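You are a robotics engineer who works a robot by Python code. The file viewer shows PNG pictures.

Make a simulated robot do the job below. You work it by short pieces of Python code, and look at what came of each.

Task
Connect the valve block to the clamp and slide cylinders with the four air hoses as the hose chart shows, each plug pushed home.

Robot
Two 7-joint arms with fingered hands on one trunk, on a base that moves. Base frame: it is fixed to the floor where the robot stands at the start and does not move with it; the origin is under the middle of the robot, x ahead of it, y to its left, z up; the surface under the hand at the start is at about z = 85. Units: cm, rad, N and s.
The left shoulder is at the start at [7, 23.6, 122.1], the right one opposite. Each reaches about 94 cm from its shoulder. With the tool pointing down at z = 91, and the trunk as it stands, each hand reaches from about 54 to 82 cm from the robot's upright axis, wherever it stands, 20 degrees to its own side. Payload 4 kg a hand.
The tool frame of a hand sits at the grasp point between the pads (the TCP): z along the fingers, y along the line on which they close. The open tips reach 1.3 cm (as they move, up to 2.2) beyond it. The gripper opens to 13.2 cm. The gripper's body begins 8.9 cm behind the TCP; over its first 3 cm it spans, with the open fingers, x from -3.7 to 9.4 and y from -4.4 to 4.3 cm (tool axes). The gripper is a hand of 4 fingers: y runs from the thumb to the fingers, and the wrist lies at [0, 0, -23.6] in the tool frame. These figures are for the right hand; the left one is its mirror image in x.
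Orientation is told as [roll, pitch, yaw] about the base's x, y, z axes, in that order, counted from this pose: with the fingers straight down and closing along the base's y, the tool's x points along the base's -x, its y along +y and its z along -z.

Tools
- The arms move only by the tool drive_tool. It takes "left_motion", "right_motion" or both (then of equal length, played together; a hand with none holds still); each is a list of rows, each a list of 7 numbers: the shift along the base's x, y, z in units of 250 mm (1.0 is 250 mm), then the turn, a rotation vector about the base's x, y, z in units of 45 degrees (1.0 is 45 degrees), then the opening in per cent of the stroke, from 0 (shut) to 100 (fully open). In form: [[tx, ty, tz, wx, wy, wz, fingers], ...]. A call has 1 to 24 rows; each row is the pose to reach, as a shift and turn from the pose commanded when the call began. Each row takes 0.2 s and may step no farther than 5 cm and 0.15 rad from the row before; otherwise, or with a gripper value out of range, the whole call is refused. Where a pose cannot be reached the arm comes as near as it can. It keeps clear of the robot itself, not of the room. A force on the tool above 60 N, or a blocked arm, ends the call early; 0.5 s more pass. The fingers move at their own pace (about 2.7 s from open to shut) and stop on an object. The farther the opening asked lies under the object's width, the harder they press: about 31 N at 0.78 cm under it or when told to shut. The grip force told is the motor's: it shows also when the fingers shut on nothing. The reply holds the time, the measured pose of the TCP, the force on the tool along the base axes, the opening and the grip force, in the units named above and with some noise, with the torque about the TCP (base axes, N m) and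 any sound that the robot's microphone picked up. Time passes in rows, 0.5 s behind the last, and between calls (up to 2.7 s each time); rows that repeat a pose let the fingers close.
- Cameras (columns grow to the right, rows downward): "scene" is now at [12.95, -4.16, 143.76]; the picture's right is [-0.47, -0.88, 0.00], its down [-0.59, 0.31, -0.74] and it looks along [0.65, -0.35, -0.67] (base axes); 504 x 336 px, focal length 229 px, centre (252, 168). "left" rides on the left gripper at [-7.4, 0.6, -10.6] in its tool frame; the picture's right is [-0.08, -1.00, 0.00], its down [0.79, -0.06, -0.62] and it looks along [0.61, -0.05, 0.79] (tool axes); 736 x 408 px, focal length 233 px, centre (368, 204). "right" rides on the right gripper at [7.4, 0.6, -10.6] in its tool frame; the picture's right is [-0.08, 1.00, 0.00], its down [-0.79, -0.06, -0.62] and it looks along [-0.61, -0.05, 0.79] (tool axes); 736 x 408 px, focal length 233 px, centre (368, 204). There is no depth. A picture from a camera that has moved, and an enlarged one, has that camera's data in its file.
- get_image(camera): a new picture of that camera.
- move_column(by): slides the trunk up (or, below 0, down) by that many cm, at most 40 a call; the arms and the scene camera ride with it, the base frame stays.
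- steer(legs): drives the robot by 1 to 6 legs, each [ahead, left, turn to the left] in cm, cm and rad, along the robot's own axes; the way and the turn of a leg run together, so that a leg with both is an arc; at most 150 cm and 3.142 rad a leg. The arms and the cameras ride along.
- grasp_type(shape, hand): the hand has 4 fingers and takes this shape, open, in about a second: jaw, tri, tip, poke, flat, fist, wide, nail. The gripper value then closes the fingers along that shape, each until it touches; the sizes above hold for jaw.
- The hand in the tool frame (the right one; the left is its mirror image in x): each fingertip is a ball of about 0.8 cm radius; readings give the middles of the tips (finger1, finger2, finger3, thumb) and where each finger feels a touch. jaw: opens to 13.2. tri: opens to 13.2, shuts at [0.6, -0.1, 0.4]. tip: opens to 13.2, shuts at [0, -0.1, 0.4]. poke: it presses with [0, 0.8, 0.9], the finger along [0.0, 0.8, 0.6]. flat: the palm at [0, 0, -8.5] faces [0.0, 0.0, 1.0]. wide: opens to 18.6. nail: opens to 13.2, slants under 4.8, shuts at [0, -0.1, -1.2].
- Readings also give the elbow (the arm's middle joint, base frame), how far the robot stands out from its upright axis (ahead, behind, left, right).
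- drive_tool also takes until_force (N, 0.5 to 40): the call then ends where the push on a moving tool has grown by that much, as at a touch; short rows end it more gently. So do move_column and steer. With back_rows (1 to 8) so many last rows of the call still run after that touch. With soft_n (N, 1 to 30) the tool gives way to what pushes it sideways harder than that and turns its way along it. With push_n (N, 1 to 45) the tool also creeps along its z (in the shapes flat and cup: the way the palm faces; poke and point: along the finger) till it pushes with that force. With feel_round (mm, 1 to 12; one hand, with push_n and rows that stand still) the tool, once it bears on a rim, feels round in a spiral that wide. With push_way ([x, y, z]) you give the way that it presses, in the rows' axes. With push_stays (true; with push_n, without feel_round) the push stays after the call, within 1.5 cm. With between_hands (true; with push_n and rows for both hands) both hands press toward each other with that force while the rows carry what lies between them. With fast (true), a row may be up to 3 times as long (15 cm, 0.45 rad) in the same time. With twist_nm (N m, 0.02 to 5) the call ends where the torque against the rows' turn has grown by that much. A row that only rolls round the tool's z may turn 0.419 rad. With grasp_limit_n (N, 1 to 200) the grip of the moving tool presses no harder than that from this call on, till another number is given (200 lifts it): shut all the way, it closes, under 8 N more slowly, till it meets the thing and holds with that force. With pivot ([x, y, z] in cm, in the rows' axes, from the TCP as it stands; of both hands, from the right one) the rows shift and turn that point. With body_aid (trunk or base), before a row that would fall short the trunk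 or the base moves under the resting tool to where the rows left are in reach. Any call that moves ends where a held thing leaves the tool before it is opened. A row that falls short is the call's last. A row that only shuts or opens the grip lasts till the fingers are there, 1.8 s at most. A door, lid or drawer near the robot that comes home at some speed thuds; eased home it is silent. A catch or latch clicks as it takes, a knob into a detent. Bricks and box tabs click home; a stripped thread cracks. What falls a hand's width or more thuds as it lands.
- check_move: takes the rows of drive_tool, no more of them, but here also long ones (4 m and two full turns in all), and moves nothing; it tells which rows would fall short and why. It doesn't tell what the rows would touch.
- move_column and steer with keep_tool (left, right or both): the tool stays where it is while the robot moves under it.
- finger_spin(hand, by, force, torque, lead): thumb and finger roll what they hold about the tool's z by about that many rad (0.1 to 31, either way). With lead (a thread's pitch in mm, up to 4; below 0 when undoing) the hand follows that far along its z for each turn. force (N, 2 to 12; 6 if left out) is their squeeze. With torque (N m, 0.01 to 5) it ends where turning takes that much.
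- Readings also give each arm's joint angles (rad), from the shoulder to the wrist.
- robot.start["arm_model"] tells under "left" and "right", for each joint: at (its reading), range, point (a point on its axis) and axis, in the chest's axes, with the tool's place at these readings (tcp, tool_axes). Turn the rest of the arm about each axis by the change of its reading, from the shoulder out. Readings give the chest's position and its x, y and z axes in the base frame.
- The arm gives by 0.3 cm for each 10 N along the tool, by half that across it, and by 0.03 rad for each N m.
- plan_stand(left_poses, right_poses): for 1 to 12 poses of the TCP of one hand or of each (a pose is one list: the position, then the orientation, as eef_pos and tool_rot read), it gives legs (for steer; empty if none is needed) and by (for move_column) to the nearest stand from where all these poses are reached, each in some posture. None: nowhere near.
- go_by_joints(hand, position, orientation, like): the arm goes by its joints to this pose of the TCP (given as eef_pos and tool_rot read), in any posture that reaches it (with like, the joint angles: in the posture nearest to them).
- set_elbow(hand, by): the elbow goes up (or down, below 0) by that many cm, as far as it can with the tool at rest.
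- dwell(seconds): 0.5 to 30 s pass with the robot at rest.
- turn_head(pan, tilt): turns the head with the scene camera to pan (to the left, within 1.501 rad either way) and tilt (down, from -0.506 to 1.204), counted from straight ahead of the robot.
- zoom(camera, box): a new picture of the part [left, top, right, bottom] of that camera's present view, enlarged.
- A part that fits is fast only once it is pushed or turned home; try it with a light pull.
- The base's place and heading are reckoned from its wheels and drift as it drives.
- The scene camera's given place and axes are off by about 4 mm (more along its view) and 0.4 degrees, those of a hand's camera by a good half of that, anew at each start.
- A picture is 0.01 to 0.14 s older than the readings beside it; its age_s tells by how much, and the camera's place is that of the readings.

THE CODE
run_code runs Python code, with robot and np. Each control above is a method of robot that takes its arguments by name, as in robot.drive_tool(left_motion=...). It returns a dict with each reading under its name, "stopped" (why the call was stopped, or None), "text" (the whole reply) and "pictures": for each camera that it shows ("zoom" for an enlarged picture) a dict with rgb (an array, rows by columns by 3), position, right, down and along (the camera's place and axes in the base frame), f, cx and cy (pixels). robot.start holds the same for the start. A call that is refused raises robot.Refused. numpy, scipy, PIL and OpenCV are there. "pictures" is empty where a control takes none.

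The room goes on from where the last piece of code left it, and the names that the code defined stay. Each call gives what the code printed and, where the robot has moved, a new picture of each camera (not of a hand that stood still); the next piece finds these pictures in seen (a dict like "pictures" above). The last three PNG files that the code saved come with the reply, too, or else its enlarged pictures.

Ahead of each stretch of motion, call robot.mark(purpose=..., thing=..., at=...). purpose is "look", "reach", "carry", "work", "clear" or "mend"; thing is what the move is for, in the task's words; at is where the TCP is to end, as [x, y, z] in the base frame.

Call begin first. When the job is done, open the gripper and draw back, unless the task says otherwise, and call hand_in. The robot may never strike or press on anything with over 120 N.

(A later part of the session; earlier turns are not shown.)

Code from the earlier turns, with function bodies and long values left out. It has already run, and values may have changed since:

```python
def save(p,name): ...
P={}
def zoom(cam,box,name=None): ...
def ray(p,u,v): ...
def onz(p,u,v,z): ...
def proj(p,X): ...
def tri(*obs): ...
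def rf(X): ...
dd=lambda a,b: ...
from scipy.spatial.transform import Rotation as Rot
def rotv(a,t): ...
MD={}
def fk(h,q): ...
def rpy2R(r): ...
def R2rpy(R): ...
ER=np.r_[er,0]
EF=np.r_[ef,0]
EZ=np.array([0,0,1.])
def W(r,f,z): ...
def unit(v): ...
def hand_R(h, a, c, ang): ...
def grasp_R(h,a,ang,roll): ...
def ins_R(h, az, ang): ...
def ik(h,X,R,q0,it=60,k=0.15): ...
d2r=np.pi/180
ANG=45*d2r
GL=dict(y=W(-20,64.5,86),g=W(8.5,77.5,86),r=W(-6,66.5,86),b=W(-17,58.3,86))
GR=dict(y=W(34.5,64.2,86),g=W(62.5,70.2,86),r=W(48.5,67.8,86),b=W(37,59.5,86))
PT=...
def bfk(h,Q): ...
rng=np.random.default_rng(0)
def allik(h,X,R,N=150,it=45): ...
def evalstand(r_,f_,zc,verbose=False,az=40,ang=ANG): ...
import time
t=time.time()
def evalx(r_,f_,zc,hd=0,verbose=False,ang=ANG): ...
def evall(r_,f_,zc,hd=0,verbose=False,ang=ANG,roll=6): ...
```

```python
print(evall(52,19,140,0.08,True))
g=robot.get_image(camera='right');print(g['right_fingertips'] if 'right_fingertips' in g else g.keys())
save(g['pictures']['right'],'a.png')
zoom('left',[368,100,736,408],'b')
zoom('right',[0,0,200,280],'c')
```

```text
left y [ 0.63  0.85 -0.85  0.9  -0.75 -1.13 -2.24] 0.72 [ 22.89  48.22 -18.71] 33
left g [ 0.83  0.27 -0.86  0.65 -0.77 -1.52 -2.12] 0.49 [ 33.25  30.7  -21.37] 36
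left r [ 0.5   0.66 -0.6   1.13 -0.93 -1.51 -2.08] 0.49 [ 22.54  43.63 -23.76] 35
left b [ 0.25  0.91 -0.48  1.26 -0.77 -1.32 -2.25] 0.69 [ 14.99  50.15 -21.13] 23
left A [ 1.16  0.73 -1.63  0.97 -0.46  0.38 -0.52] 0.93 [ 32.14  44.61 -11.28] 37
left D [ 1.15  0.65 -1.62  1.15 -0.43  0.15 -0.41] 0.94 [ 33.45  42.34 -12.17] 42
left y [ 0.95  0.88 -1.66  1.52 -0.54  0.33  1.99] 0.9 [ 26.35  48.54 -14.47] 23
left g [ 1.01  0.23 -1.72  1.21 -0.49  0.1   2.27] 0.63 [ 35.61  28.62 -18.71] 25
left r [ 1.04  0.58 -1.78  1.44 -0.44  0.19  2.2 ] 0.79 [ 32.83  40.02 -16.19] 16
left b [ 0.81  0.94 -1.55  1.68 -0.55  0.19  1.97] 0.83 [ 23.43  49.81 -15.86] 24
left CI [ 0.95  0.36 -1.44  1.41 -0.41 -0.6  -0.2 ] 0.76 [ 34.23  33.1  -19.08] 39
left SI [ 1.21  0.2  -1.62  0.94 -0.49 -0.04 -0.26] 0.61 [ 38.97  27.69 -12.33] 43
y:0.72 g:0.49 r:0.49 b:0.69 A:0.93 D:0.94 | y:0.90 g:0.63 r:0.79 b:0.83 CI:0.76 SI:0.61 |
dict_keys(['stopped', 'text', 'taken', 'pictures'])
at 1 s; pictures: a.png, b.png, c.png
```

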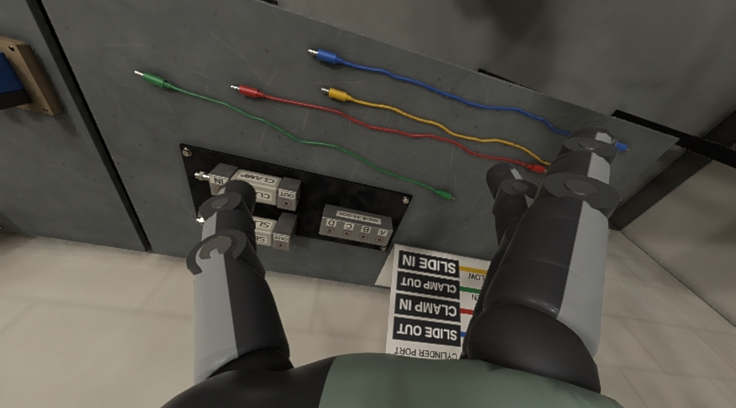

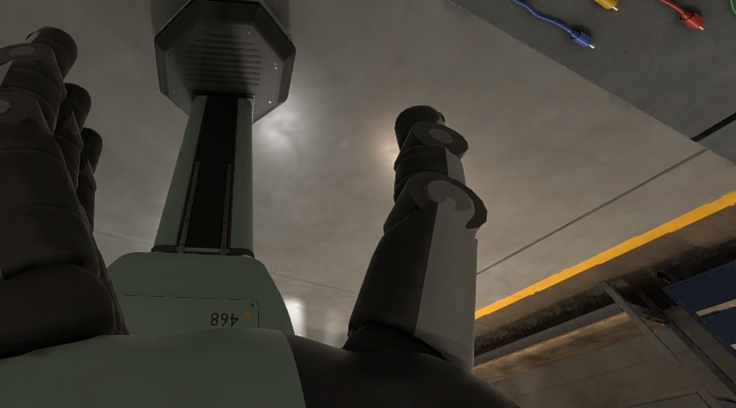

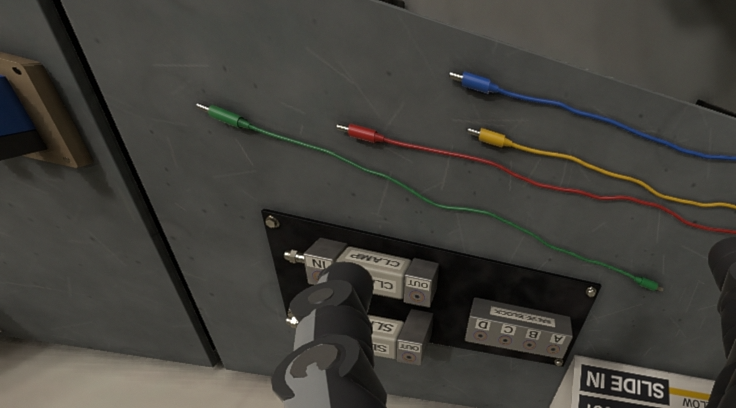

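```python
robot.mark(purpose='reach',thing='air hoses and valve block',at=[48.2,-6.0,138])
r=robot.move_column(by=18);print(r['text'])
```

```text
time_s: 3.6
left_eef_pos: [48.37, -6.04, 137.96]
left_tool_rot: [0.001, 0.001, 0.0]
left_ft_force: [-0.3, 0.2, 0.3]
left_wrist_torque: [-0.01, 0.01, -0.01]
left_finger_gap: 13.19
left_gripper_force: 0.1
left_shape: jaw
left_fingertips: [[-2.28, 7.38, 0.51], [0.01, 7.43, 0.51], [2.31, 7.37, 0.49], [0.06, -7.57, 0.37]]
left_joint angles: [2.456, -0.077, -1.916, 1.323, -1.447, 0.951, -1.845]
left_elbow: [29.47, 18.09, 165.79]
right_eef_pos: [46.47, -49.58, 134.47]
right_tool_rot: [0.003, 0.0, 0.0]
right_ft_force: [-0.6, 0.6, 0.7]
right_wrist_torque: [0.0, 0.02, 0.01]
right_finger_gap: 13.18
right_gripper_force: 0.0
right_shape: tip
right_fingertips: [[2.37, 9.92, -0.9], [0.16, 7.42, 0.57], [-2.33, 9.86, -0.94], [0.02, -7.64, 0.38]]
right_joint angles: [2.524, -0.063, 2.009, 1.628, 1.148, 0.927, 1.59]
right_elbow: [28.17, -24.04, 167.24]
trunk travel left (down, up): [-88.0, 6.0]
robot x, y, heading: [0.16, 0.06, -0.0]
stands out: [58.3, 28.8, 29.5, 58.3]
chest position: [0.45, -0.2, 139.75]
chest axes: [[1.0, 0.0, -0.0036], [0.0, 1.0, 0.0015], [0.0036, -0.0015, 1.0]]
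head pan, tilt: [-0.487, 0.731]
at 4 s; pictures: scene, right, left
```

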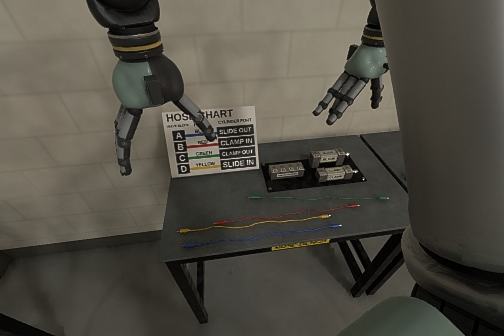

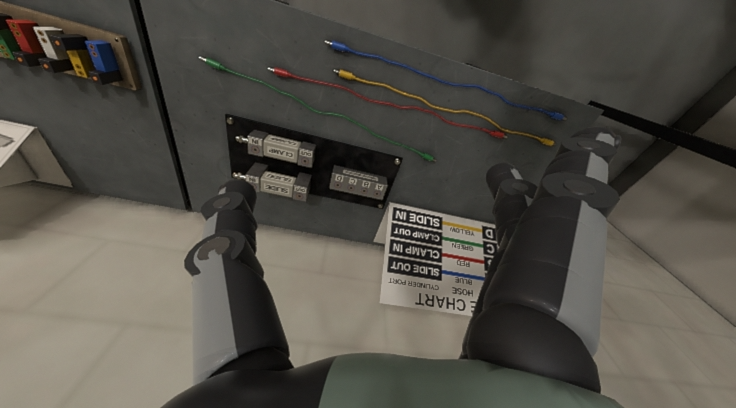

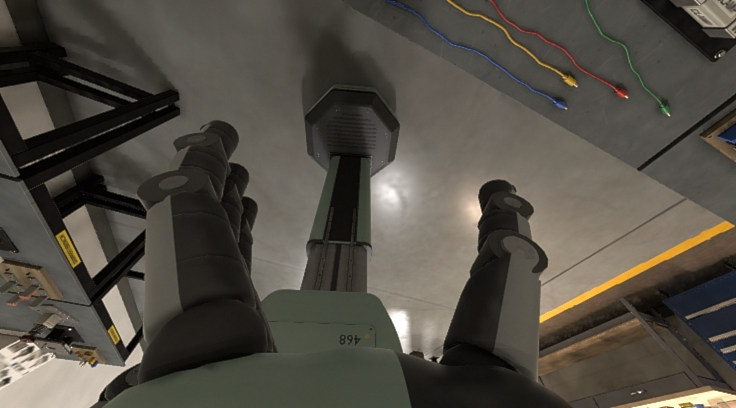

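```python
zoom('scene',[155,100,275,180],'s2_chart')
zoom('scene',[262,135,372,208],'s2_blocks')
zoom('right',[225,115,405,215],'r2_blocks')
```

```text
at 4 s; pictures: s2_chart.png, s2_blocks.png, r2_blocks.png
```

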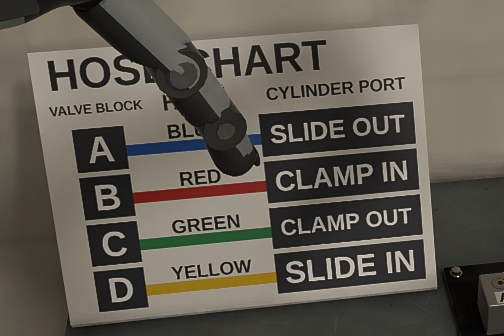

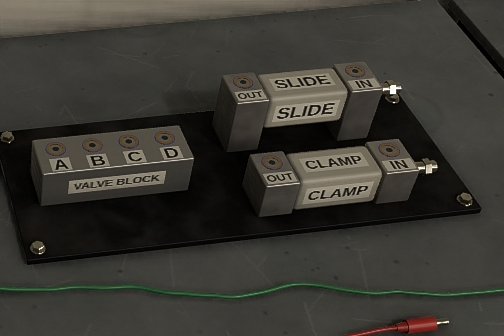

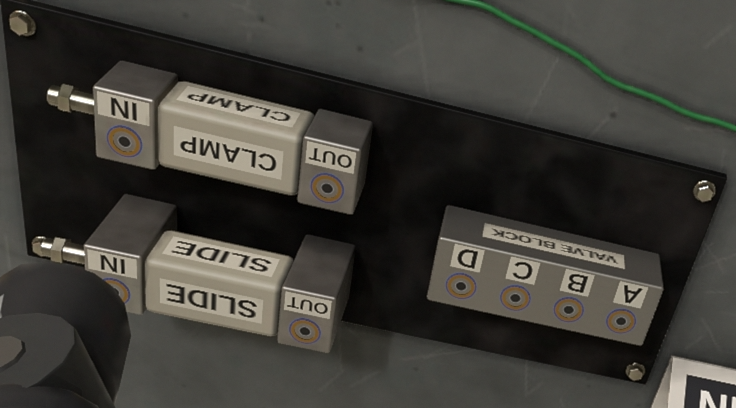

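```python
s2,r2b=P['s2_blocks'],P['r2_blocks']
for n,o in dict(A=[(s2,56,149),(r2b,621,321)],B=[(s2,92,145),(r2b,568,309)],C=[(s2,129,141),(r2b,515,298)],D=[(s2,165,138),(r2b,461,286)],
  CO=[(s2,272,162),(r2b,327,188)],SO=[(s2,243,81),(r2b,305,331)],CI=[(s2,389,149),(r2b,124,142)],SI=[(s2,356,70),(r2b,113,292)]).items():
    X,e=tri(*o);print(n,X,rf(X),e)
tgt=W(52,19,0)[:2]-np.array([0.16,0.06]);ph=-0.278
M=np.array([[np.sin(ph)/ph,-(1-np.cos(ph))/ph],[(1-np.cos(ph))/ph,np.sin(ph)/ph]])
al=np.linalg.solve(M,tgt);print(tgt,al)
Rb=rotv(EZ,ph)
robot.mark(purpose='reach',thing='air hoses and valve block',at=(np.r_[tgt,0]+Rb@np.array([48.3,-6,138])).tolist())
r=robot.steer(legs=[[float(al[0]),float(al[1]),ph]]);print(r['text'])
r=robot.turn_head(pan=0.35,tilt=0.85)
```

```text
A [ 77.03 -49.45  91.76] [19.28 89.49 91.76] [0.2376653402323616, 0.23766534023235267]
B [ 75.86 -52.99  91.68] [23.01 89.63 91.68] [0.1889339109504122, 0.18893391095039702]
C [ 74.52 -56.46  91.87] [26.73 89.59 91.87] [0.2286373076793877, 0.22863730767940996]
D [ 73.27 -59.95  91.82] [30.44 89.65 91.82] [0.25935263796021596, 0.25935263796022245]
CO [ 65.55 -67.18  91.65] [39.92 84.96 91.65] [0.24304548910750678, 0.24304548910753837]
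SO [ 74.24 -70.11  94.6 ] [39.61 94.12 94.6 ] [0.18711136523891442, 0.18711136523888552]
CI [ 61.56 -78.64  91.68] [52.05 85.23 91.68] [0.26522790910027494, 0.2652279091002764]
SI [ 70.04 -81.34  94.86] [51.6  94.13 94.86] [0.26756337998348634, 0.26756337998348123]
[ -0.61 -55.42] [  7.1  -55.15]
time_s: 7.7
left_eef_pos: [43.95, -74.1, 138.03]
left_tool_rot: [0.004, 0.004, -0.285]
left_ft_force: [-0.3, -0.1, 0.1]
left_wrist_torque: [0.02, -0.03, 0.0]
left_finger_gap: 13.19
left_gripper_force: 0.0
left_shape: jaw
left_fingertips: [[-2.28, 7.38, 0.51], [0.01, 7.43, 0.51], [2.31, 7.37, 0.49], [0.06, -7.57, 0.37]]
left_joint angles: [2.457, -0.079, -1.918, 1.321, -1.447, 0.953, -1.845]
left_elbow: [32.79, -45.67, 165.59]
right_eef_pos: [30.12, -115.31, 134.45]
right_tool_rot: [0.004, 0.003, -0.285]
right_ft_force: [-0.3, -1.3, 0.4]
right_wrist_torque: [0.03, -0.03, -0.02]
right_finger_gap: 13.18
right_gripper_force: 0.0
right_shape: tip
right_fingertips: [[2.37, 9.92, -0.9], [0.16, 7.42, 0.57], [-2.33, 9.86, -0.94], [0.02, -7.64, 0.38]]
right_joint angles: [2.524, -0.061, 2.011, 1.627, 1.15, 0.929, 1.592]
right_elbow: [19.69, -85.57, 167.57]
trunk travel left (down, up): [-87.8, 6.2]
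robot x, y, heading: [-0.52, -54.59, -0.283]
stands out: [58.3, 28.8, 29.4, 58.5]
chest position: [-0.28, -55.0, 139.88]
chest axes: [[0.9598, -0.2806, -0.0035], [0.2806, 0.9598, 0.0026], [0.0026, -0.0035, 1.0]]
head pan, tilt: [-0.487, 0.731]
at 9 s; pictures: scene, right, left
```

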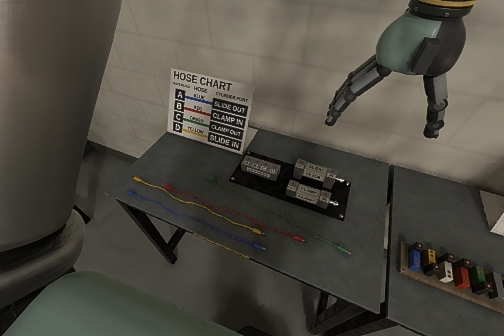

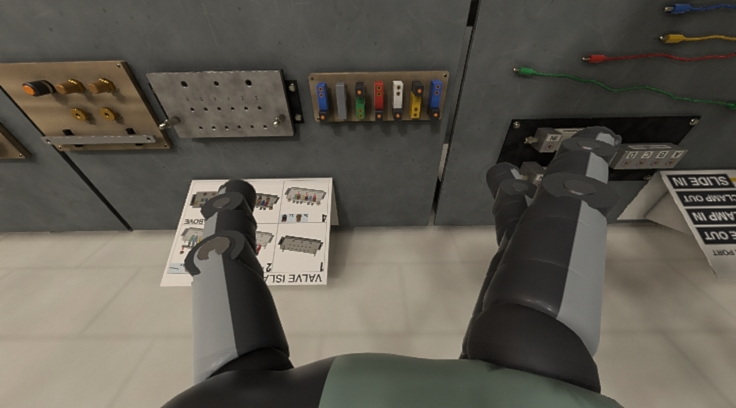

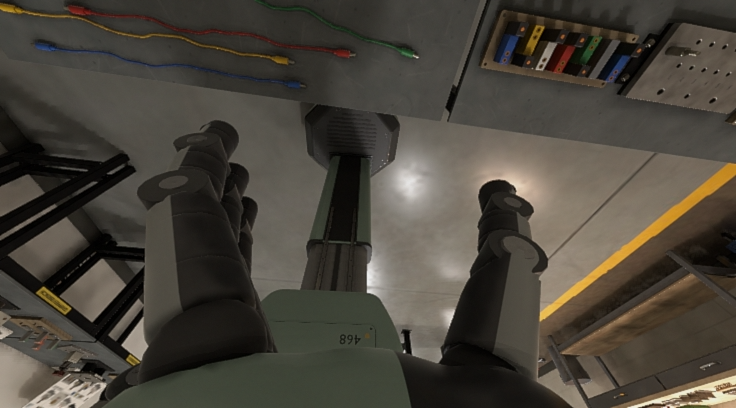

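```python
ST=r
zoom('scene',[232,140,352,220],'s3_blocks')
zoom('scene',[120,165,204,221],'s3_plugsL')
zoom('left',[0,0,123,68],'l3_plugsL')
print(P['s3_blocks']['position'])
```

```text
[ 12.5  -55.81 160.55]
at 9 s; pictures: s3_blocks.png, s3_plugsL.png, l3_plugsL.png
```

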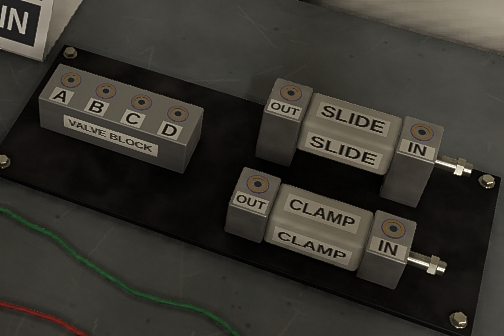

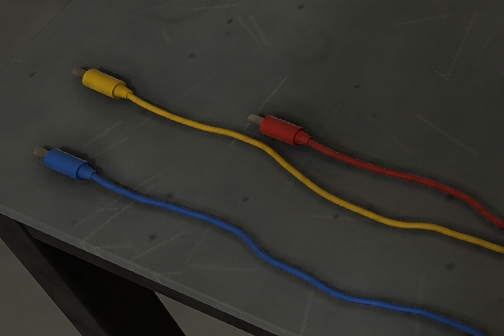

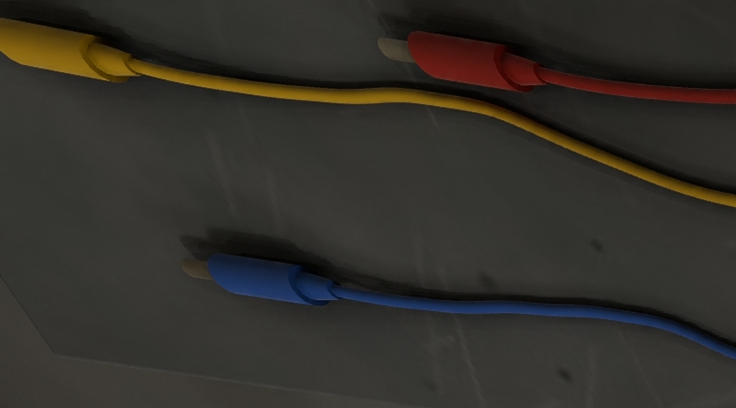

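```python
zoom('scene',[240,215,360,275],'s3_plugsR')
zoom('left',[260,20,430,110],'l3_plugsR')
zoom('right',[500,100,710,200],'r3_blocks')
```

```text
at 9 s; pictures: s3_plugsR.png, l3_plugsR.png, r3_blocks.png
```

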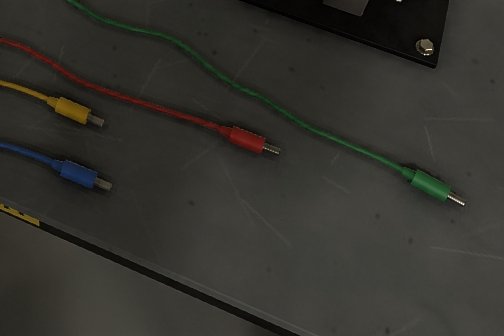

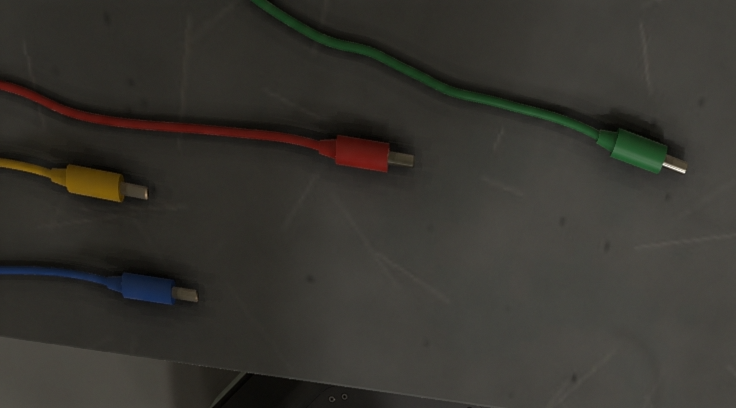

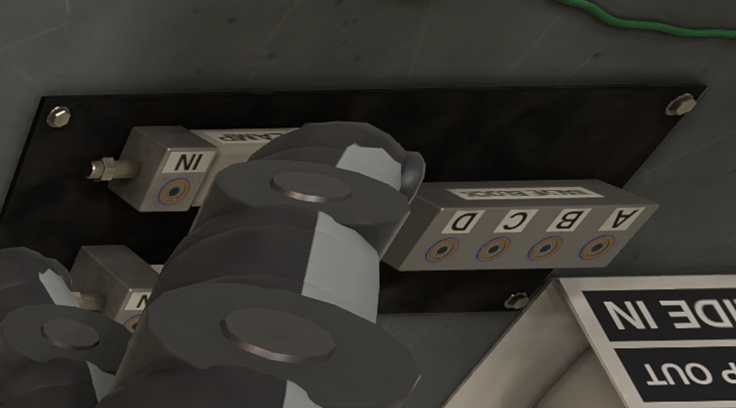

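```python
s3,r3=P['s3_blocks'],P['r3_blocks']
for n,o in dict(A=[(s3,71,79),(r3,597,247)],B=[(s3,106,90),(r3,545,248)],C=[(s3,141,102),(r3,493,249)],D=[(s3,178,114),(r3,442,250)],CI=[(s3,393,229),(r3,174,190)]).items():
    X,e=tri(*o);print(n,X,rf(X),e)
for n,(u,v,z) in dict(A=(71,79,91.5),B=(106,90,91.5),C=(141,102,91.5),D=(178,114,91.5),CO=(257,184,91.5),CI=(393,229,91.5),SO=(291,92,94.5),SI=(422,132,94.5)).items():
    X=onz(s3,u,v,z);print(n,X,rf(X))
a,b=P['s3_plugsL'],P['l3_plugsL']
for n,o in dict(yb=[(a,128,95),(b,133,66)],rt=[(a,249,118),(b,379,46)],rb=[(a,307,139),(b,540,76)],bt=[(a,34,150),(b,184,267)],bb=[(a,94,176),(b,333,290)]).items():
    X,e=tri(*o);print(n,X,rf(X),e,[rf(onz(*k,85.75)) for k in o])
print('yt',rf(onz(a,73,71,85.75)))
a,b=P['s3_plugsR'],P['l3_plugsR']
for n,o in dict(yt=[(a,103,123),(b,148,193)],rt=[(a,280,151),(b,413,161)],gt=[(a,464,203),(b,686,168)],bt=[(a,111,187),(b,198,296)]).items():
    X,e=tri(*o);print(n,X,rf(X),e,[rf(onz(*k,85.75)) for k in o])

# motion helpers
from scipy.spatial.transform import Slerp
CMD={}
def upd(r):
    global ST
    ST=r
def pose(h='left',r=None):
    r=r or ST
    return np.array(r[h+'_eef_pos'],float),rpy2R(r[h+'_tool_rot'])
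def rowsof(X0,R0_,L):
    return [list(map(float,np.r_[(X-X0)/25,Rot.from_matrix(R@R0_.T).as_rotvec()/(np.pi/4),g])) for X,R,g in L]
from scipy.interpolate import PchipInterpolator
from scipy.spatial.transform import RotationSpline
def path(keys,dmax=4.0,amax=0.13,nmin=2,ease=True):
    # keys: list of (X,R,g); smooth path, resampled evenly with eased ends
    Xs=np.array([k[0] for k in keys]);Rs=Rot.from_matrix(np.array([k[1] for k in keys]));gs=np.array([k[2] for k in keys],float)
    seg=np.maximum(np.maximum(np.linalg.norm(np.diff(Xs,axis=0),axis=1)/dmax,(Rs[1:]*Rs[:-1].inv()).magnitude()/amax),1e-3)
    t=np.r_[0,np.cumsum(seg)];fx=PchipInterpolator(t,Xs);fr=Slerp(t,Rs)
    tt=np.linspace(0,t[-1],400);xx=fx(tt);rr=fr(tt)
    s=np.r_[0,np.cumsum(np.maximum(np.linalg.norm(np.diff(xx,axis=0),axis=1)/dmax,(rr[1:]*rr[:-1].inv()).magnitude()/amax)+1e-9)]
    n=max(nmin,int(np.ceil(s[-1]+(1 if ease else 0))))
    w=np.ones(n)
    if ease and n>2:w[0]=w[-1]=.5
    ts=np.clip(np.interp(np.cumsum(w)/w.sum()*s[-1],s,tt),0,t[-1])
    return [(fx(k),fr(k).as_matrix(),float(np.interp(k,t,gs))) for k in ts]
X0,Rl=pose()
Rg=grasp_R('left',-ER,ANG,6*d2r)
print(np.degrees(Rot.from_matrix(Rg@Rl.T).magnitude()))
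Xp=W(-15,64.5,97)
L=path([(X0,Rl,100),(Xp,Rg,30)],4.6,0.14);print(len(L))
c=robot.check_move(left_motion=rowsof(X0,Rl,L));print(c['text'])
```

```text
A [ 77.3  -50.    91.72] [19.71 89.93 91.72] [0.04235239783906704, 0.04235239783905607]
B [ 76.07 -53.51  91.69] [23.43 90.01 91.69] [0.04511980159325219, 0.045119801593251394]
C [ 74.87 -56.96  91.57] [27.07 90.1  91.57] [0.00858205688935428, 0.00858205688936028]
D [ 73.54 -60.53  91.63] [30.88 90.1  91.63] [0.01829172573076881, 0.018291725730792557]
CI [ 61.68 -79.17  91.29] [52.5  85.53 91.29] [0.035821394316950306, 0.035821394316923404]
A [ 77.56 -49.99  91.5 ] [19.6  90.17 91.5 ]
B [ 76.31 -53.51  91.5 ] [23.34 90.23 91.5 ]
C [ 74.95 -56.96  91.5 ] [27.05 90.17 91.5 ]
D [ 73.63 -60.53  91.5 ] [30.85 90.19 91.5 ]
CO [ 65.71 -67.63  91.5 ] [40.28 85.26 91.5 ]
CI [ 61.58 -79.11  91.5 ] [52.48 85.41 91.5 ]
SO [ 74.39 -70.83  94.5 ] [40.23 94.51 94.5 ]
SI [ 70.24 -82.2   94.5 ] [52.33 94.61 94.5 ]
yb [67.32 -6.26 86.62] [-17.75  65.24  86.62] [0.34603297687123624, 0.3460329768712359] [array([-18.08,  65.43,  85.75]), array([-19.25,  65.17,  85.75])]
rt [ 65.97 -15.12  86.62] [-8.98 67.08 86.62] [0.3939142545243358, 0.39391425452431805] [array([-9.17, 67.27, 85.75]), array([-10.39,  67.06,  85.75])]
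rb [ 64.24 -19.76  86.8 ] [-4.03 67.09 86.8 ] [0.2508001649546714, 0.25080016495467056] [array([-4.47, 67.46, 85.75]), array([-5.33, 67.01, 85.75])]
bt [62.44 -1.79 86.6 ] [-20.23  59.09  86.6 ] [0.35504721015006985, 0.3550472101500706] [array([-20.54,  59.22,  85.75]), array([-21.76,  58.92,  85.75])]
bb [60.69 -6.56 86.63] [-15.15  59.14  86.63] [0.40818923108376154, 0.4081892310837599] [array([-15.38,  59.25,  85.75]), array([-16.7 ,  58.97,  85.75])]
yt [-23.09  65.5   85.75]
yt [ 47.32 -57.31  86.61] [37.07 64.42 86.61] [0.33505133017491495, 0.3350513301749049] [array([37.28, 64.71, 85.75]), array([36.51, 64.33, 85.75])]
rt [ 45.83 -71.42  86.66] [50.8  67.97 86.66] [0.3619319004369166, 0.36193190043691725] [array([51.2 , 68.37, 85.75]), array([50.41, 67.92, 85.75])]
gt [ 42.6  -85.28  86.4 ] [64.92 69.81 86.4 ] [0.2958942424224066, 0.2958942424223875] [array([65.37, 70.16, 85.75]), array([64.74, 69.79, 85.75])]
bt [ 42.08 -58.08  86.59] [39.63 59.79 86.59] [0.34514477704441804, 0.3451447770444032] [array([39.88, 60.03, 85.75]), array([39.1 , 59.63, 85.75])]
92.84545708513497
19
every row is in reach
left fingertips at the last pose, as now bent (base frame): [[59.4, -4.0, 99.2], [58.7, -5.4, 97.6], [58.0, -6.9, 95.9], [72.7, -10.7, 96.1]]
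at 9 s; pictures: scene
```

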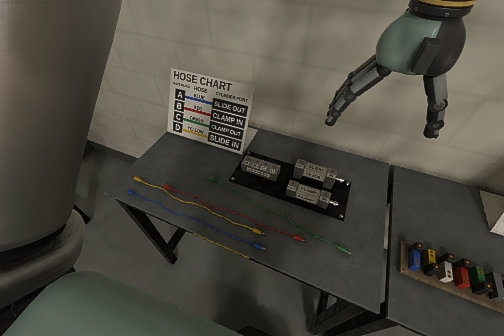

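```python
def brief(r,h='left'):
    X,R=pose(h,r)
    print('t',r['time_s'],'stop',r['stopped'],'|rf',rf(X),'F',r[h+'_ft_force'],'T',r[h+'_wrist_torque'],'gap',r[h+'_finger_gap'],'grip',r[h+'_gripper_force'])
    print('   q',r[h+'_joint angles'],'elbow',rf(np.array(r[h+'_elbow'])),'chest',r['chest position'])
    keys=('time_s','left_','right_','trunk','robot x','stands out','chest','head pan')
    for l in r['text'].split('\n'):
        if not l.startswith(keys) or 'touch' in l: print('   >',l)
def drive(L,h='left',**kw):
    X0,R0_=CMD[h]
    r=robot.drive_tool(**{h+'_motion':rowsof(X0,R0_,L)},**kw);upd(r)
    if r['stopped'] is None and not any(k in kw for k in('push_n','soft_n')): CMD[h]=(np.array(L[-1][0]),L[-1][1])
    else: CMD[h]=pose(h,r)
    brief(r,h);return r
robot.mark(purpose='reach',thing='yellow hose plug',at=W(-20.2,65.3,86.2).tolist())
r=robot.grasp_type(shape='tip',hand='left');upd(r)
CMD['left']=pose()
Xp=W(-15.5,65.3,96)
L=path([(*CMD['left'],100),(Xp,Rg,28)],4.4,0.13)
r=drive(L);print(r['left_fingertips'])
X,R=pose();print(X-Xp,np.degrees(Rot.from_matrix(R@Rg.T).as_rotvec()))
```

```text
t 15.3 stop None |rf [-15.52  64.98  95.96] F [-0.6, -0.9, 0.3] T [-0.03, -0.01, 0.02] gap 3.71 grip 0.1
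   q [1.573, 0.84, -2.32, 1.279, -1.271, -0.48, -1.112] elbow [  0.88  46.7  137.14] chest [-0.09, -54.56, 139.21]
   > left joints allow a turn about the tool's z of: [1.92, -4.363]
[[-2.31, 10.32, -1.23], [-0.04, 2.62, 0.56], [2.33, 10.26, -1.23], [0.03, -2.83, 0.23]]
[-0.29  0.13 -0.04] [ 0.17  0.07 -0.16]
at 15 s; pictures: scene, left
```

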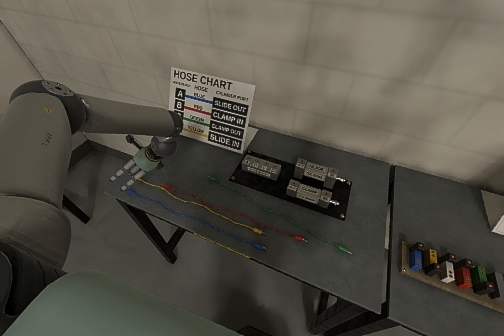

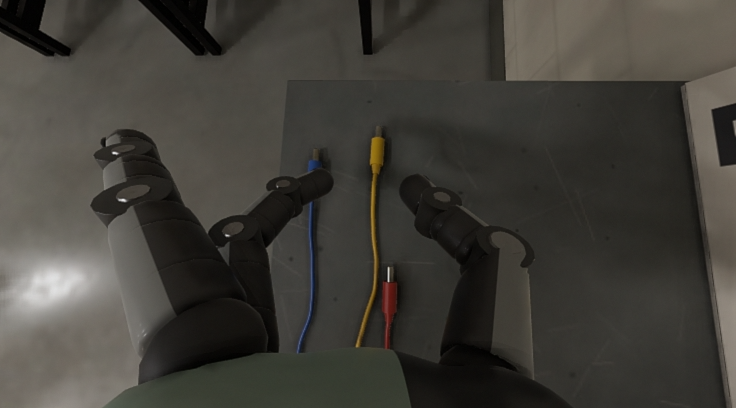

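```python
import cv2
from PIL import ImageDraw
def zoomat(cam,X,half,name=None):
    p=robot.get_image(camera=cam)['pictures'][cam];u,v=proj(p,X);H,Wd=p['rgb'].shape[:2]
    hw=half;hh=half*H/Wd
    u=min(max(u,hw),Wd-hw);v=min(max(v,hh),H-hh)
    return zoom(cam,[u-hw,v-hh,u+hw,v+hh],name)
p=zoomat('left',W(-20.2,65.3,85.8),62,'g1')
zoom('left',[270,130,470,260],'g1f')
zoomat('scene',W(-14,63,96),42,'g1s')
X,R=pose();print((np.array(p['position'])-X)@R)
```

```text
[ -7.41   0.62 -10.64]
at 15 s; pictures: g1.png, g1f.png, g1s.png
```

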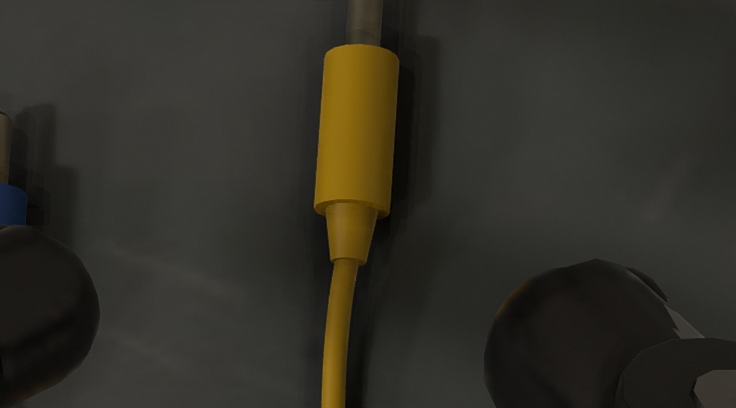

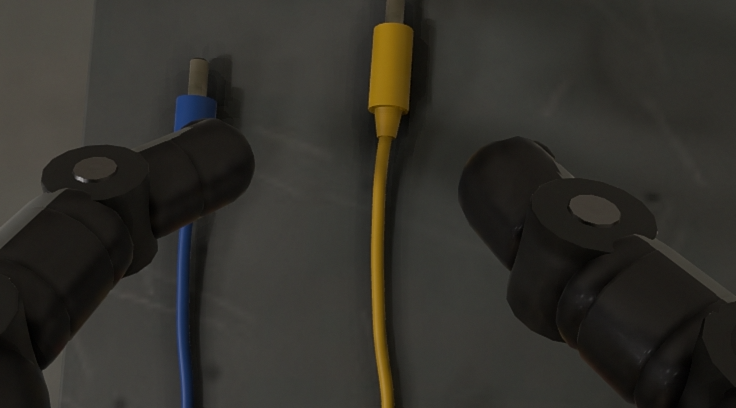

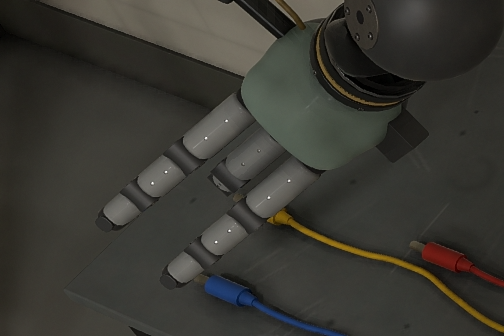

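```python
X,R=pose();pf=P['g1f'];p=P['g1']
for t in ST['left_fingertips']:
    print(proj(pf,X+R@np.array(t)))
print({k:v for k,v in p.items() if k!='rgb'})
for z in (85.75,86.5):
    print(z,[rf(onz(p,u,v,z)) for u,v in ((362,56),(352,207),(347,261))],np.linalg.norm(onz(p,319,130,z)-onz(p,395,135,z)))
ps=P['g1s']
print(tri((pf,198,60),(ps,195,281)),rf(tri((pf,198,60),(ps,195,281))[0]))
print(rf(tri((p,347,261),(ps,291,221))[0]),tri((p,347,261),(ps,291,221))[1])
for t in ST['left_fingertips']:
    print(proj(ps,X+R@np.array(t)))
```

```text
[-368.06   58.53]
[220.39 163.54]
[-223.99  302.92]
[519.42 196.35]
{'position': array([ 66.18, -10.69, 108.71]), 'right': array([ 0.95, -0.3 , -0.05]), 'down': array([-0.3 , -0.94, -0.13]), 'along': array([-0.01,  0.14, -0.99]), 'f': 1383.0, 'cx': 301.5, 'cy': 440.5, 'age_s': 0.038}
85.75 [array([-22.85,  65.07,  85.75]), array([-20.15,  65.02,  85.75]), array([-19.2 ,  64.98,  85.75])] 1.3119703316949938
86.5 [array([-22.54,  65.09,  86.5 ]), array([-19.93,  65.05,  86.5 ]), array([-19.01,  65.01,  86.5 ])] 1.2691141579680223
(array([62.62, -0.75, 85.28]), [0.5626874395042464, 0.562687439504246]) [-21.27  58.9   85.28]
[-18.99  65.41  85.09] [0.5814620922300153, 0.5814620922300153]
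[ 93.34 213.69]
[220.22 167.02]
[158.67 271.53]
[288.63 113.32]
at 15 s; pictures: none, as the robot has not moved
```

```python
PIN=np.array([0,-0.1,0.42])
def comp(h='left'): return CMD[h][0]-pose(h)[0]
a=unit(W(-1,0.025,0));Rg=grasp_R('left',a,ANG,4*d2r)
pp=W(-21.3,65.2,85.65)
Xg=pp+0.31*EZ-Rg@PIN
L=path([(*CMD['left'],28),(Xg+comp()+2.2*EZ,Rg,21)],2.8)
r=drive(L);print(r['left_fingertips'])
X,R=pose();print(X-Xg)
p=zoomat('left',pp,70,'g2')
for t in ST['left_fingertips']: print(proj(p,X+R@np.array(t)))
print(proj(p,pp))
```

```text
t 16.9 stop None |rf [-20.99  65.25  88.66] F [-0.3, -0.9, -0.9] T [0.01, -0.01, -0.02] gap 2.83 grip 0.1
   q [1.304, 0.826, -2.192, 0.962, -0.995, -0.496, -1.363] elbow [  1.55  46.17 131.36] chest [-0.28, -54.62, 139.85]
   > left joints allow a turn about the tool's z of: [1.745, -6.283]
[[-2.38, 10.05, -0.94], [0.06, 2.19, 0.5], [2.34, 10.09, -1.0], [-0.01, -2.47, 0.43]]
[ 0.13 -0.07  2.4 ]
[-809.65  -54.43]
[164.55 152.59]
[-590.38  359.49]
[592.2  178.71]
[367.71 204.08]
at 17 s; pictures: scene, left, g2.png
```

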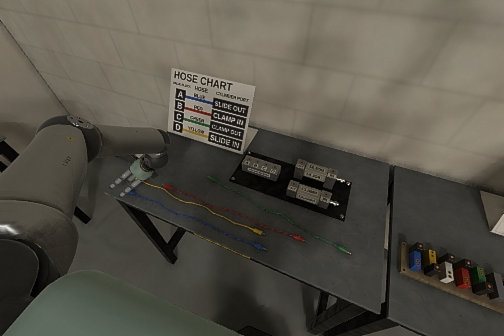

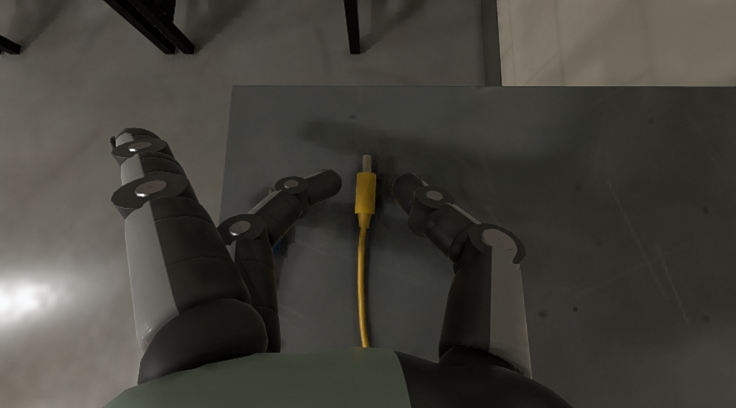

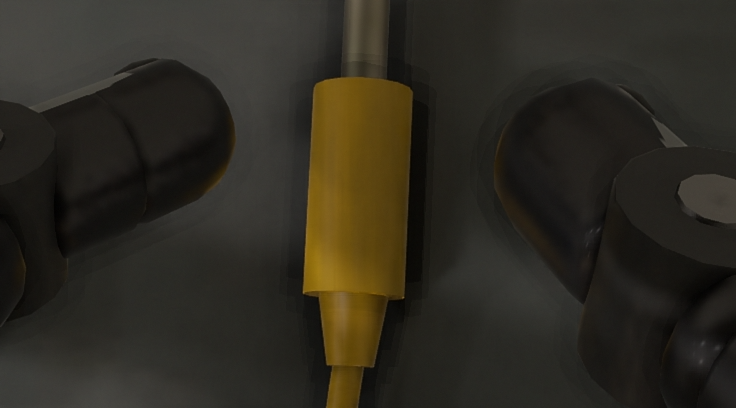

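```python
p=P['g2']
for z in (85.4,85.65,85.9):
    q=[rf(onz(p,u,v,z)) for u,v in ((362.5,88),(354,294),(350,365))]
    print(z,q,np.linalg.norm(onz(p,308,190,z)-onz(p,409,194,z)),[rf(onz(P['g1'],u,v,z)) for u,v in ((362,56),(352,207))],np.linalg.norm(onz(P['g1'],319,130,z)-onz(P['g1'],395,135,z)))
print(rf(tri((p,362.5,88),(P['g1'],362,56))[0]),rf(tri((p,354,294),(P['g1'],352,207))[0]))
```

```text
85.4 [array([-22.91,  65.08,  85.4 ]), array([-20.14,  65.05,  85.4 ]), array([-19.21,  65.02,  85.4 ])] 1.3403413234802095 [array([-23.  ,  65.06,  85.4 ]), array([-20.26,  65.01,  85.4 ])] 1.3319698794342378
85.65 [array([-22.85,  65.09,  85.65]), array([-20.12,  65.06,  85.65]), array([-19.21,  65.03,  85.65])] 1.3194115713958896 [array([-22.9 ,  65.06,  85.65]), array([-20.18,  65.02,  85.65])] 1.3176844881919225
85.9 [array([-22.78,  65.09,  85.9 ]), array([-20.1 ,  65.06,  85.9 ]), array([-19.2 ,  65.04,  85.9 ])] 1.298481819311557 [array([-22.79,  65.07,  85.9 ]), array([-20.11,  65.03,  85.9 ])] 1.3033990969495948
[-22.77  65.08  85.95] [-20.1   65.05  85.94]
at 17 s; pictures: none, as the robot has not moved
```

```python
a=unit(W(-1,0.012,0));Rg=grasp_R('left',a,ANG,4*d2r)
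pp=W(-21.2,65.1,85.65)
Xg=pp+0.31*EZ-Rg@PIN;Xc=Xg+comp()
L=[(Xc+dz*EZ,Rg,21) for dz in (1.7,1.1,0.7,0.45,0.25,0.1,-0.05,-0.2,-0.35,-0.5)]
r=drive(L,until_force=2.5);print(r['left_fingertips'])
X,R=pose();print(X-Xg,[rf(X+R@np.array(t)) for t in r['left_fingertips']])
p=zoomat('left',pp,70,'g3')
```

```text
t 18.7 stop stopped in row 6 (left hand): the force on the tool changed by as much as was asked; the commanded pose now lies on the row's line, as far along as the tool got |rf [-21.1   64.92  86.68] F [-0.5, 0.4, 1.4] T [-0.01, -0.01, -0.02] gap 2.82 grip 0.0
   q [1.244, 0.785, -2.183, 0.881, -0.965, -0.468, -1.361] elbow [  2.96  46.43 129.92] chest [-0.29, -54.64, 139.85]
   > left_touch: [-, -, -, [0.55, -2.56, 1.51]]
   > left joints allow a turn about the tool's z of: [1.745, -6.283]
   > stopped in row 6 (left hand): the force on the tool changed by as much as was asked; the commanded pose now lies on the row's line, as far along as the tool got
[[-2.38, 10.05, -0.94], [0.06, 2.19, 0.5], [2.34, 10.09, -1.0], [-0.01, -2.47, 0.43]]
[-0.02  0.21  0.42] [array([-22.23,  55.08,  89.75]), array([-21.44,  62.72,  86.44]), array([-18.86,  54.76,  86.45]), array([-21.38,  67.37,  86.21])]
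at 19 s; pictures: scene, left, g3.png
```

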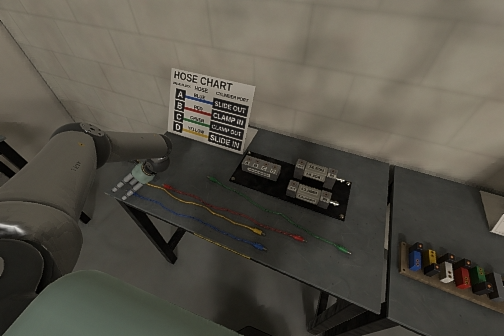

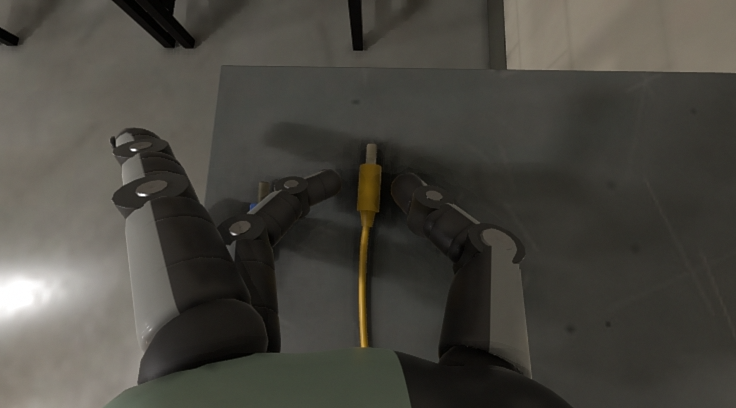

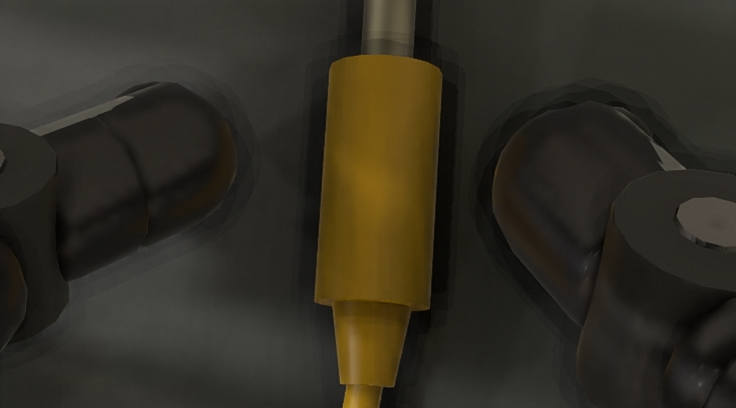

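```python
X,R=CMD['left']
Rg2=grasp_R('left',a,ANG,1.8*d2r)
th=np.array([0,-2.0,0.43])
X2=X+R@th-Rg2@th+0.12*EF+0.0*EZ
r=drive([(X2,Rg2,21),(X2,Rg2,0),(X2,Rg2,0)],grasp_limit_n=10)
X,R=pose();print(r['left_fingertips'],[rf(X+R@np.array(t)) for t in r['left_fingertips']])
p=zoomat('left',pp,70,'g4')
```

```text
t 21.0 stop None |rf [-21.01  65.09  86.71] F [-0.3, -0.5, 4.3] T [0.06, 0.21, 0.01] gap 0.41 grip 10.1
   q [1.255, 0.815, -2.18, 0.929, -0.941, -0.49, -1.34] elbow [  1.9   45.6  130.26] chest [-0.18, -54.61, 139.73]
   > left_touch: [-, [0.37, 0.44, 0.85], [2.88, 9.06, 0.15], [0.31, -0.52, 0.48]]
   > left joints allow a turn about the tool's z of: [1.745, -6.283]
[[-2.26, 8.44, -0.04], [0.1, 0.64, 0.37], [2.33, 9.0, -0.28], [-0.03, -0.89, 0.13]] [array([-22.67,  56.73,  88.62]), array([-21.21,  64.44,  86.4 ]), array([-19.26,  56.02,  85.58]), array([-21.11,  65.97,  86.61])]
at 21 s; pictures: scene, left, g4.png
```

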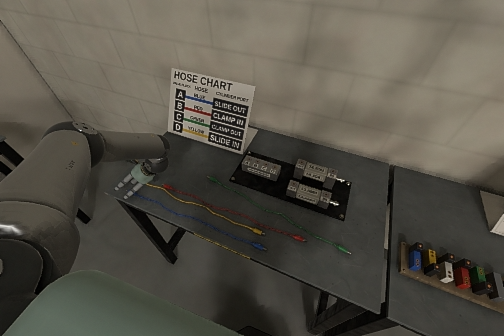

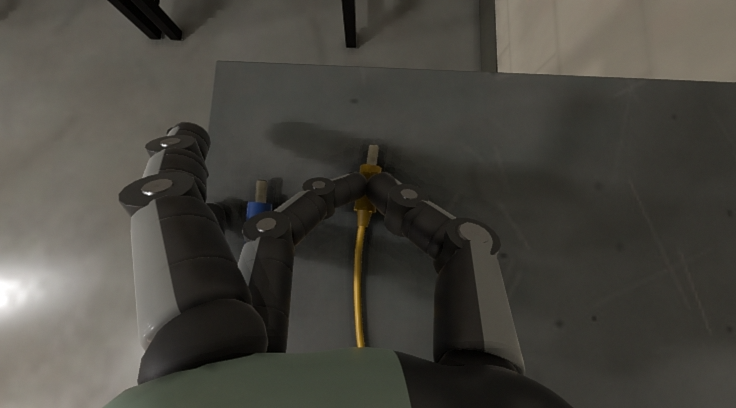

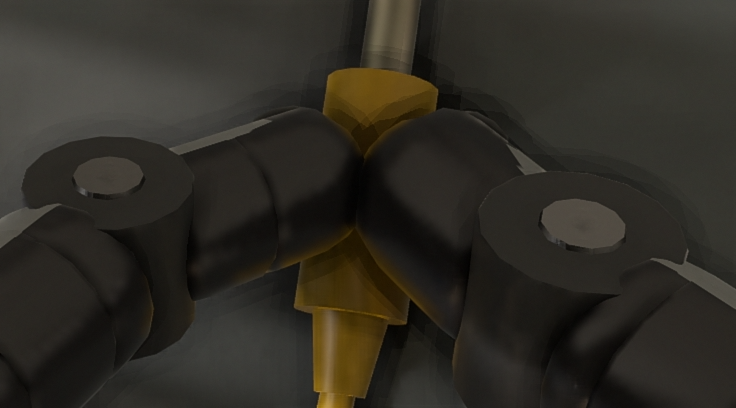

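```python
zoom('right',[195,165,285,245],'a')
zoom('right',[470,150,560,215],'b')
zoomat('scene',W(-20,62,88),30,'c')
print(ST['text'])
```

```text
time_s: 21.0
left_eef_pos: [68.32, -3.16, 86.71]
left_tool_rot: [0.049, -0.782, 1.167]
left_ft_force: [-0.3, -0.5, 4.3]
left_mean force: [-0.39, 0.76, 3.15]
left_wrist_torque: [0.06, 0.21, 0.01]
left_finger_gap: 0.41
left_gripper_force: 10.1
left_shape: tip
left_fingertips: [[-2.26, 8.44, -0.04], [0.1, 0.64, 0.37], [2.33, 9.0, -0.28], [-0.03, -0.89, 0.13]]
left_touch: [-, [0.37, 0.44, 0.85], [2.88, 9.06, 0.15], [0.31, -0.52, 0.48]]
left_joint angles: [1.255, 0.815, -2.18, 0.929, -0.941, -0.49, -1.34]
left_elbow: [42.03, -17.78, 130.26]
right_eef_pos: [30.24, -115.13, 134.65]
right_tool_rot: [0.002, 0.003, -0.285]
right_ft_force: [0.7, -0.3, 0.1]
right_mean force: [-0.01, -0.44, -0.08]
right_wrist_torque: [0.0, 0.02, 0.0]
right_finger_gap: 13.18
right_gripper_force: 0.1
right_shape: tip
right_fingertips: [[2.37, 9.92, -0.9], [0.16, 7.42, 0.57], [-2.33, 9.86, -0.94], [0.02, -7.64, 0.38]]
right_joint angles: [2.524, -0.059, 2.011, 1.627, 1.147, 0.929, 1.588]
right_elbow: [19.67, -85.83, 167.63]
left joints allow a turn about the tool's z of: [1.745, -6.283]
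trunk travel left (down, up): [-87.8, 6.2]
robot x, y, heading: [-0.52, -54.59, -0.283]
stands out: [57.4, 28.8, 72.3, 58.2]
chest position: [-0.18, -54.61, 139.73]
chest axes: [[0.9599, -0.2803, -0.0031], [0.2803, 0.9599, -0.0002], [0.003, -0.0007, 1.0]]
head pan, tilt: [0.351, 0.85]
at 21 s; pictures: a.png, b.png, c.png
```

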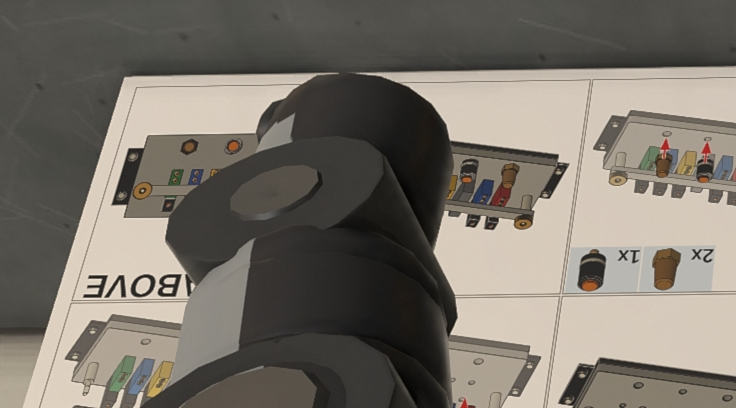

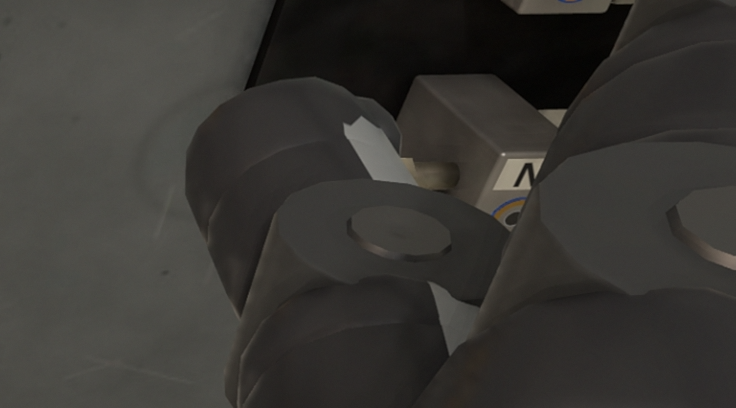

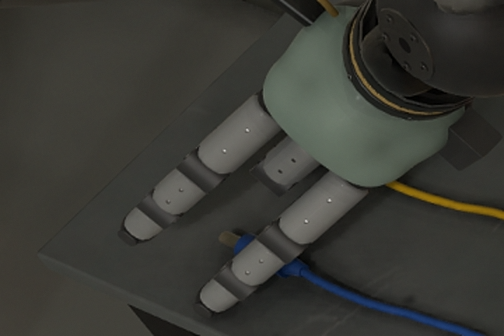

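```python
for n in ('g3','g4'): print(P[n]['position'])
robot.mark(purpose='mend',thing='yellow hose plug',at=W(-21,65.1,89.7).tolist())
X,R=CMD['left']
Rg=grasp_R('left',a,ANG,7*d2r)
r=drive([(X+0.1*EZ,R,18),(X+0.6*EZ,R,20),(X+1.8*EZ,Rg,22),(X+3*EZ,Rg,22)])
r=robot.grasp_type(shape='nail',hand='left');upd(r);print(r['left_fingertips'],r['left_finger_gap'])
X,R=CMD['left']
r=drive([(X,R,18),(X,R,18)])
X,R=pose();print(r['left_fingertips'],[rf(X+R@np.array(t)) for t in r['left_fingertips']])
p=zoomat('left',pp,100,'g5')
for t in ST['left_fingertips']: print(proj(p,X+R@np.array(t)))
zoomat('scene',W(-19,62,91),30,'c')
```

```text
[67.88 -5.41 99.32]
[67.37 -5.26 99.44]
t 22.3 stop None |rf [-21.02  65.07  89.52] F [0.0, -0.4, -0.3] T [0.0, 0.0, 0.0] gap 2.56 grip 0.0
   q [1.314, 0.81, -2.18, 0.929, -1.054, -0.464, -1.391] elbow [  2.09  46.58 131.89] chest [-0.15, -54.41, 139.71]
   > left joints allow a turn about the tool's z of: [1.745, -6.283]
[[-2.27, 10.19, -1.26], [0.0, 7.32, 0.55], [2.32, 10.32, -1.24], [-0.01, -7.01, 0.63]] 13.19
t 27.2 stop None |rf [-21.14  65.18  89.65] F [-0.5, -0.3, -0.5] T [0.03, 0.02, 0.0] gap 2.39 grip 0.2
   q [1.318, 0.813, -2.18, 0.935, -1.058, -0.466, -1.389] elbow [  2.07  46.62 131.78] chest [-0.13, -54.43, 139.72]
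   > left joints allow a turn about the tool's z of: [1.745, -6.283]
[[-2.26, 10.16, -1.09], [-0.03, 1.98, -1.14], [2.29, 10.03, -0.94], [0.0, -2.13, -1.26]] [array([-22.11,  55.39,  93.23]), array([-20.38,  63.3 ,  90.72]), array([-18.99,  55.08,  89.94]), array([-20.22,  67.39,  90.28])]
[-469.75   14.08]
[219.12 206.27]
[-301.65  286.69]
[509.6 230.7]
at 27 s; pictures: scene, left, g5.png, c.png
```

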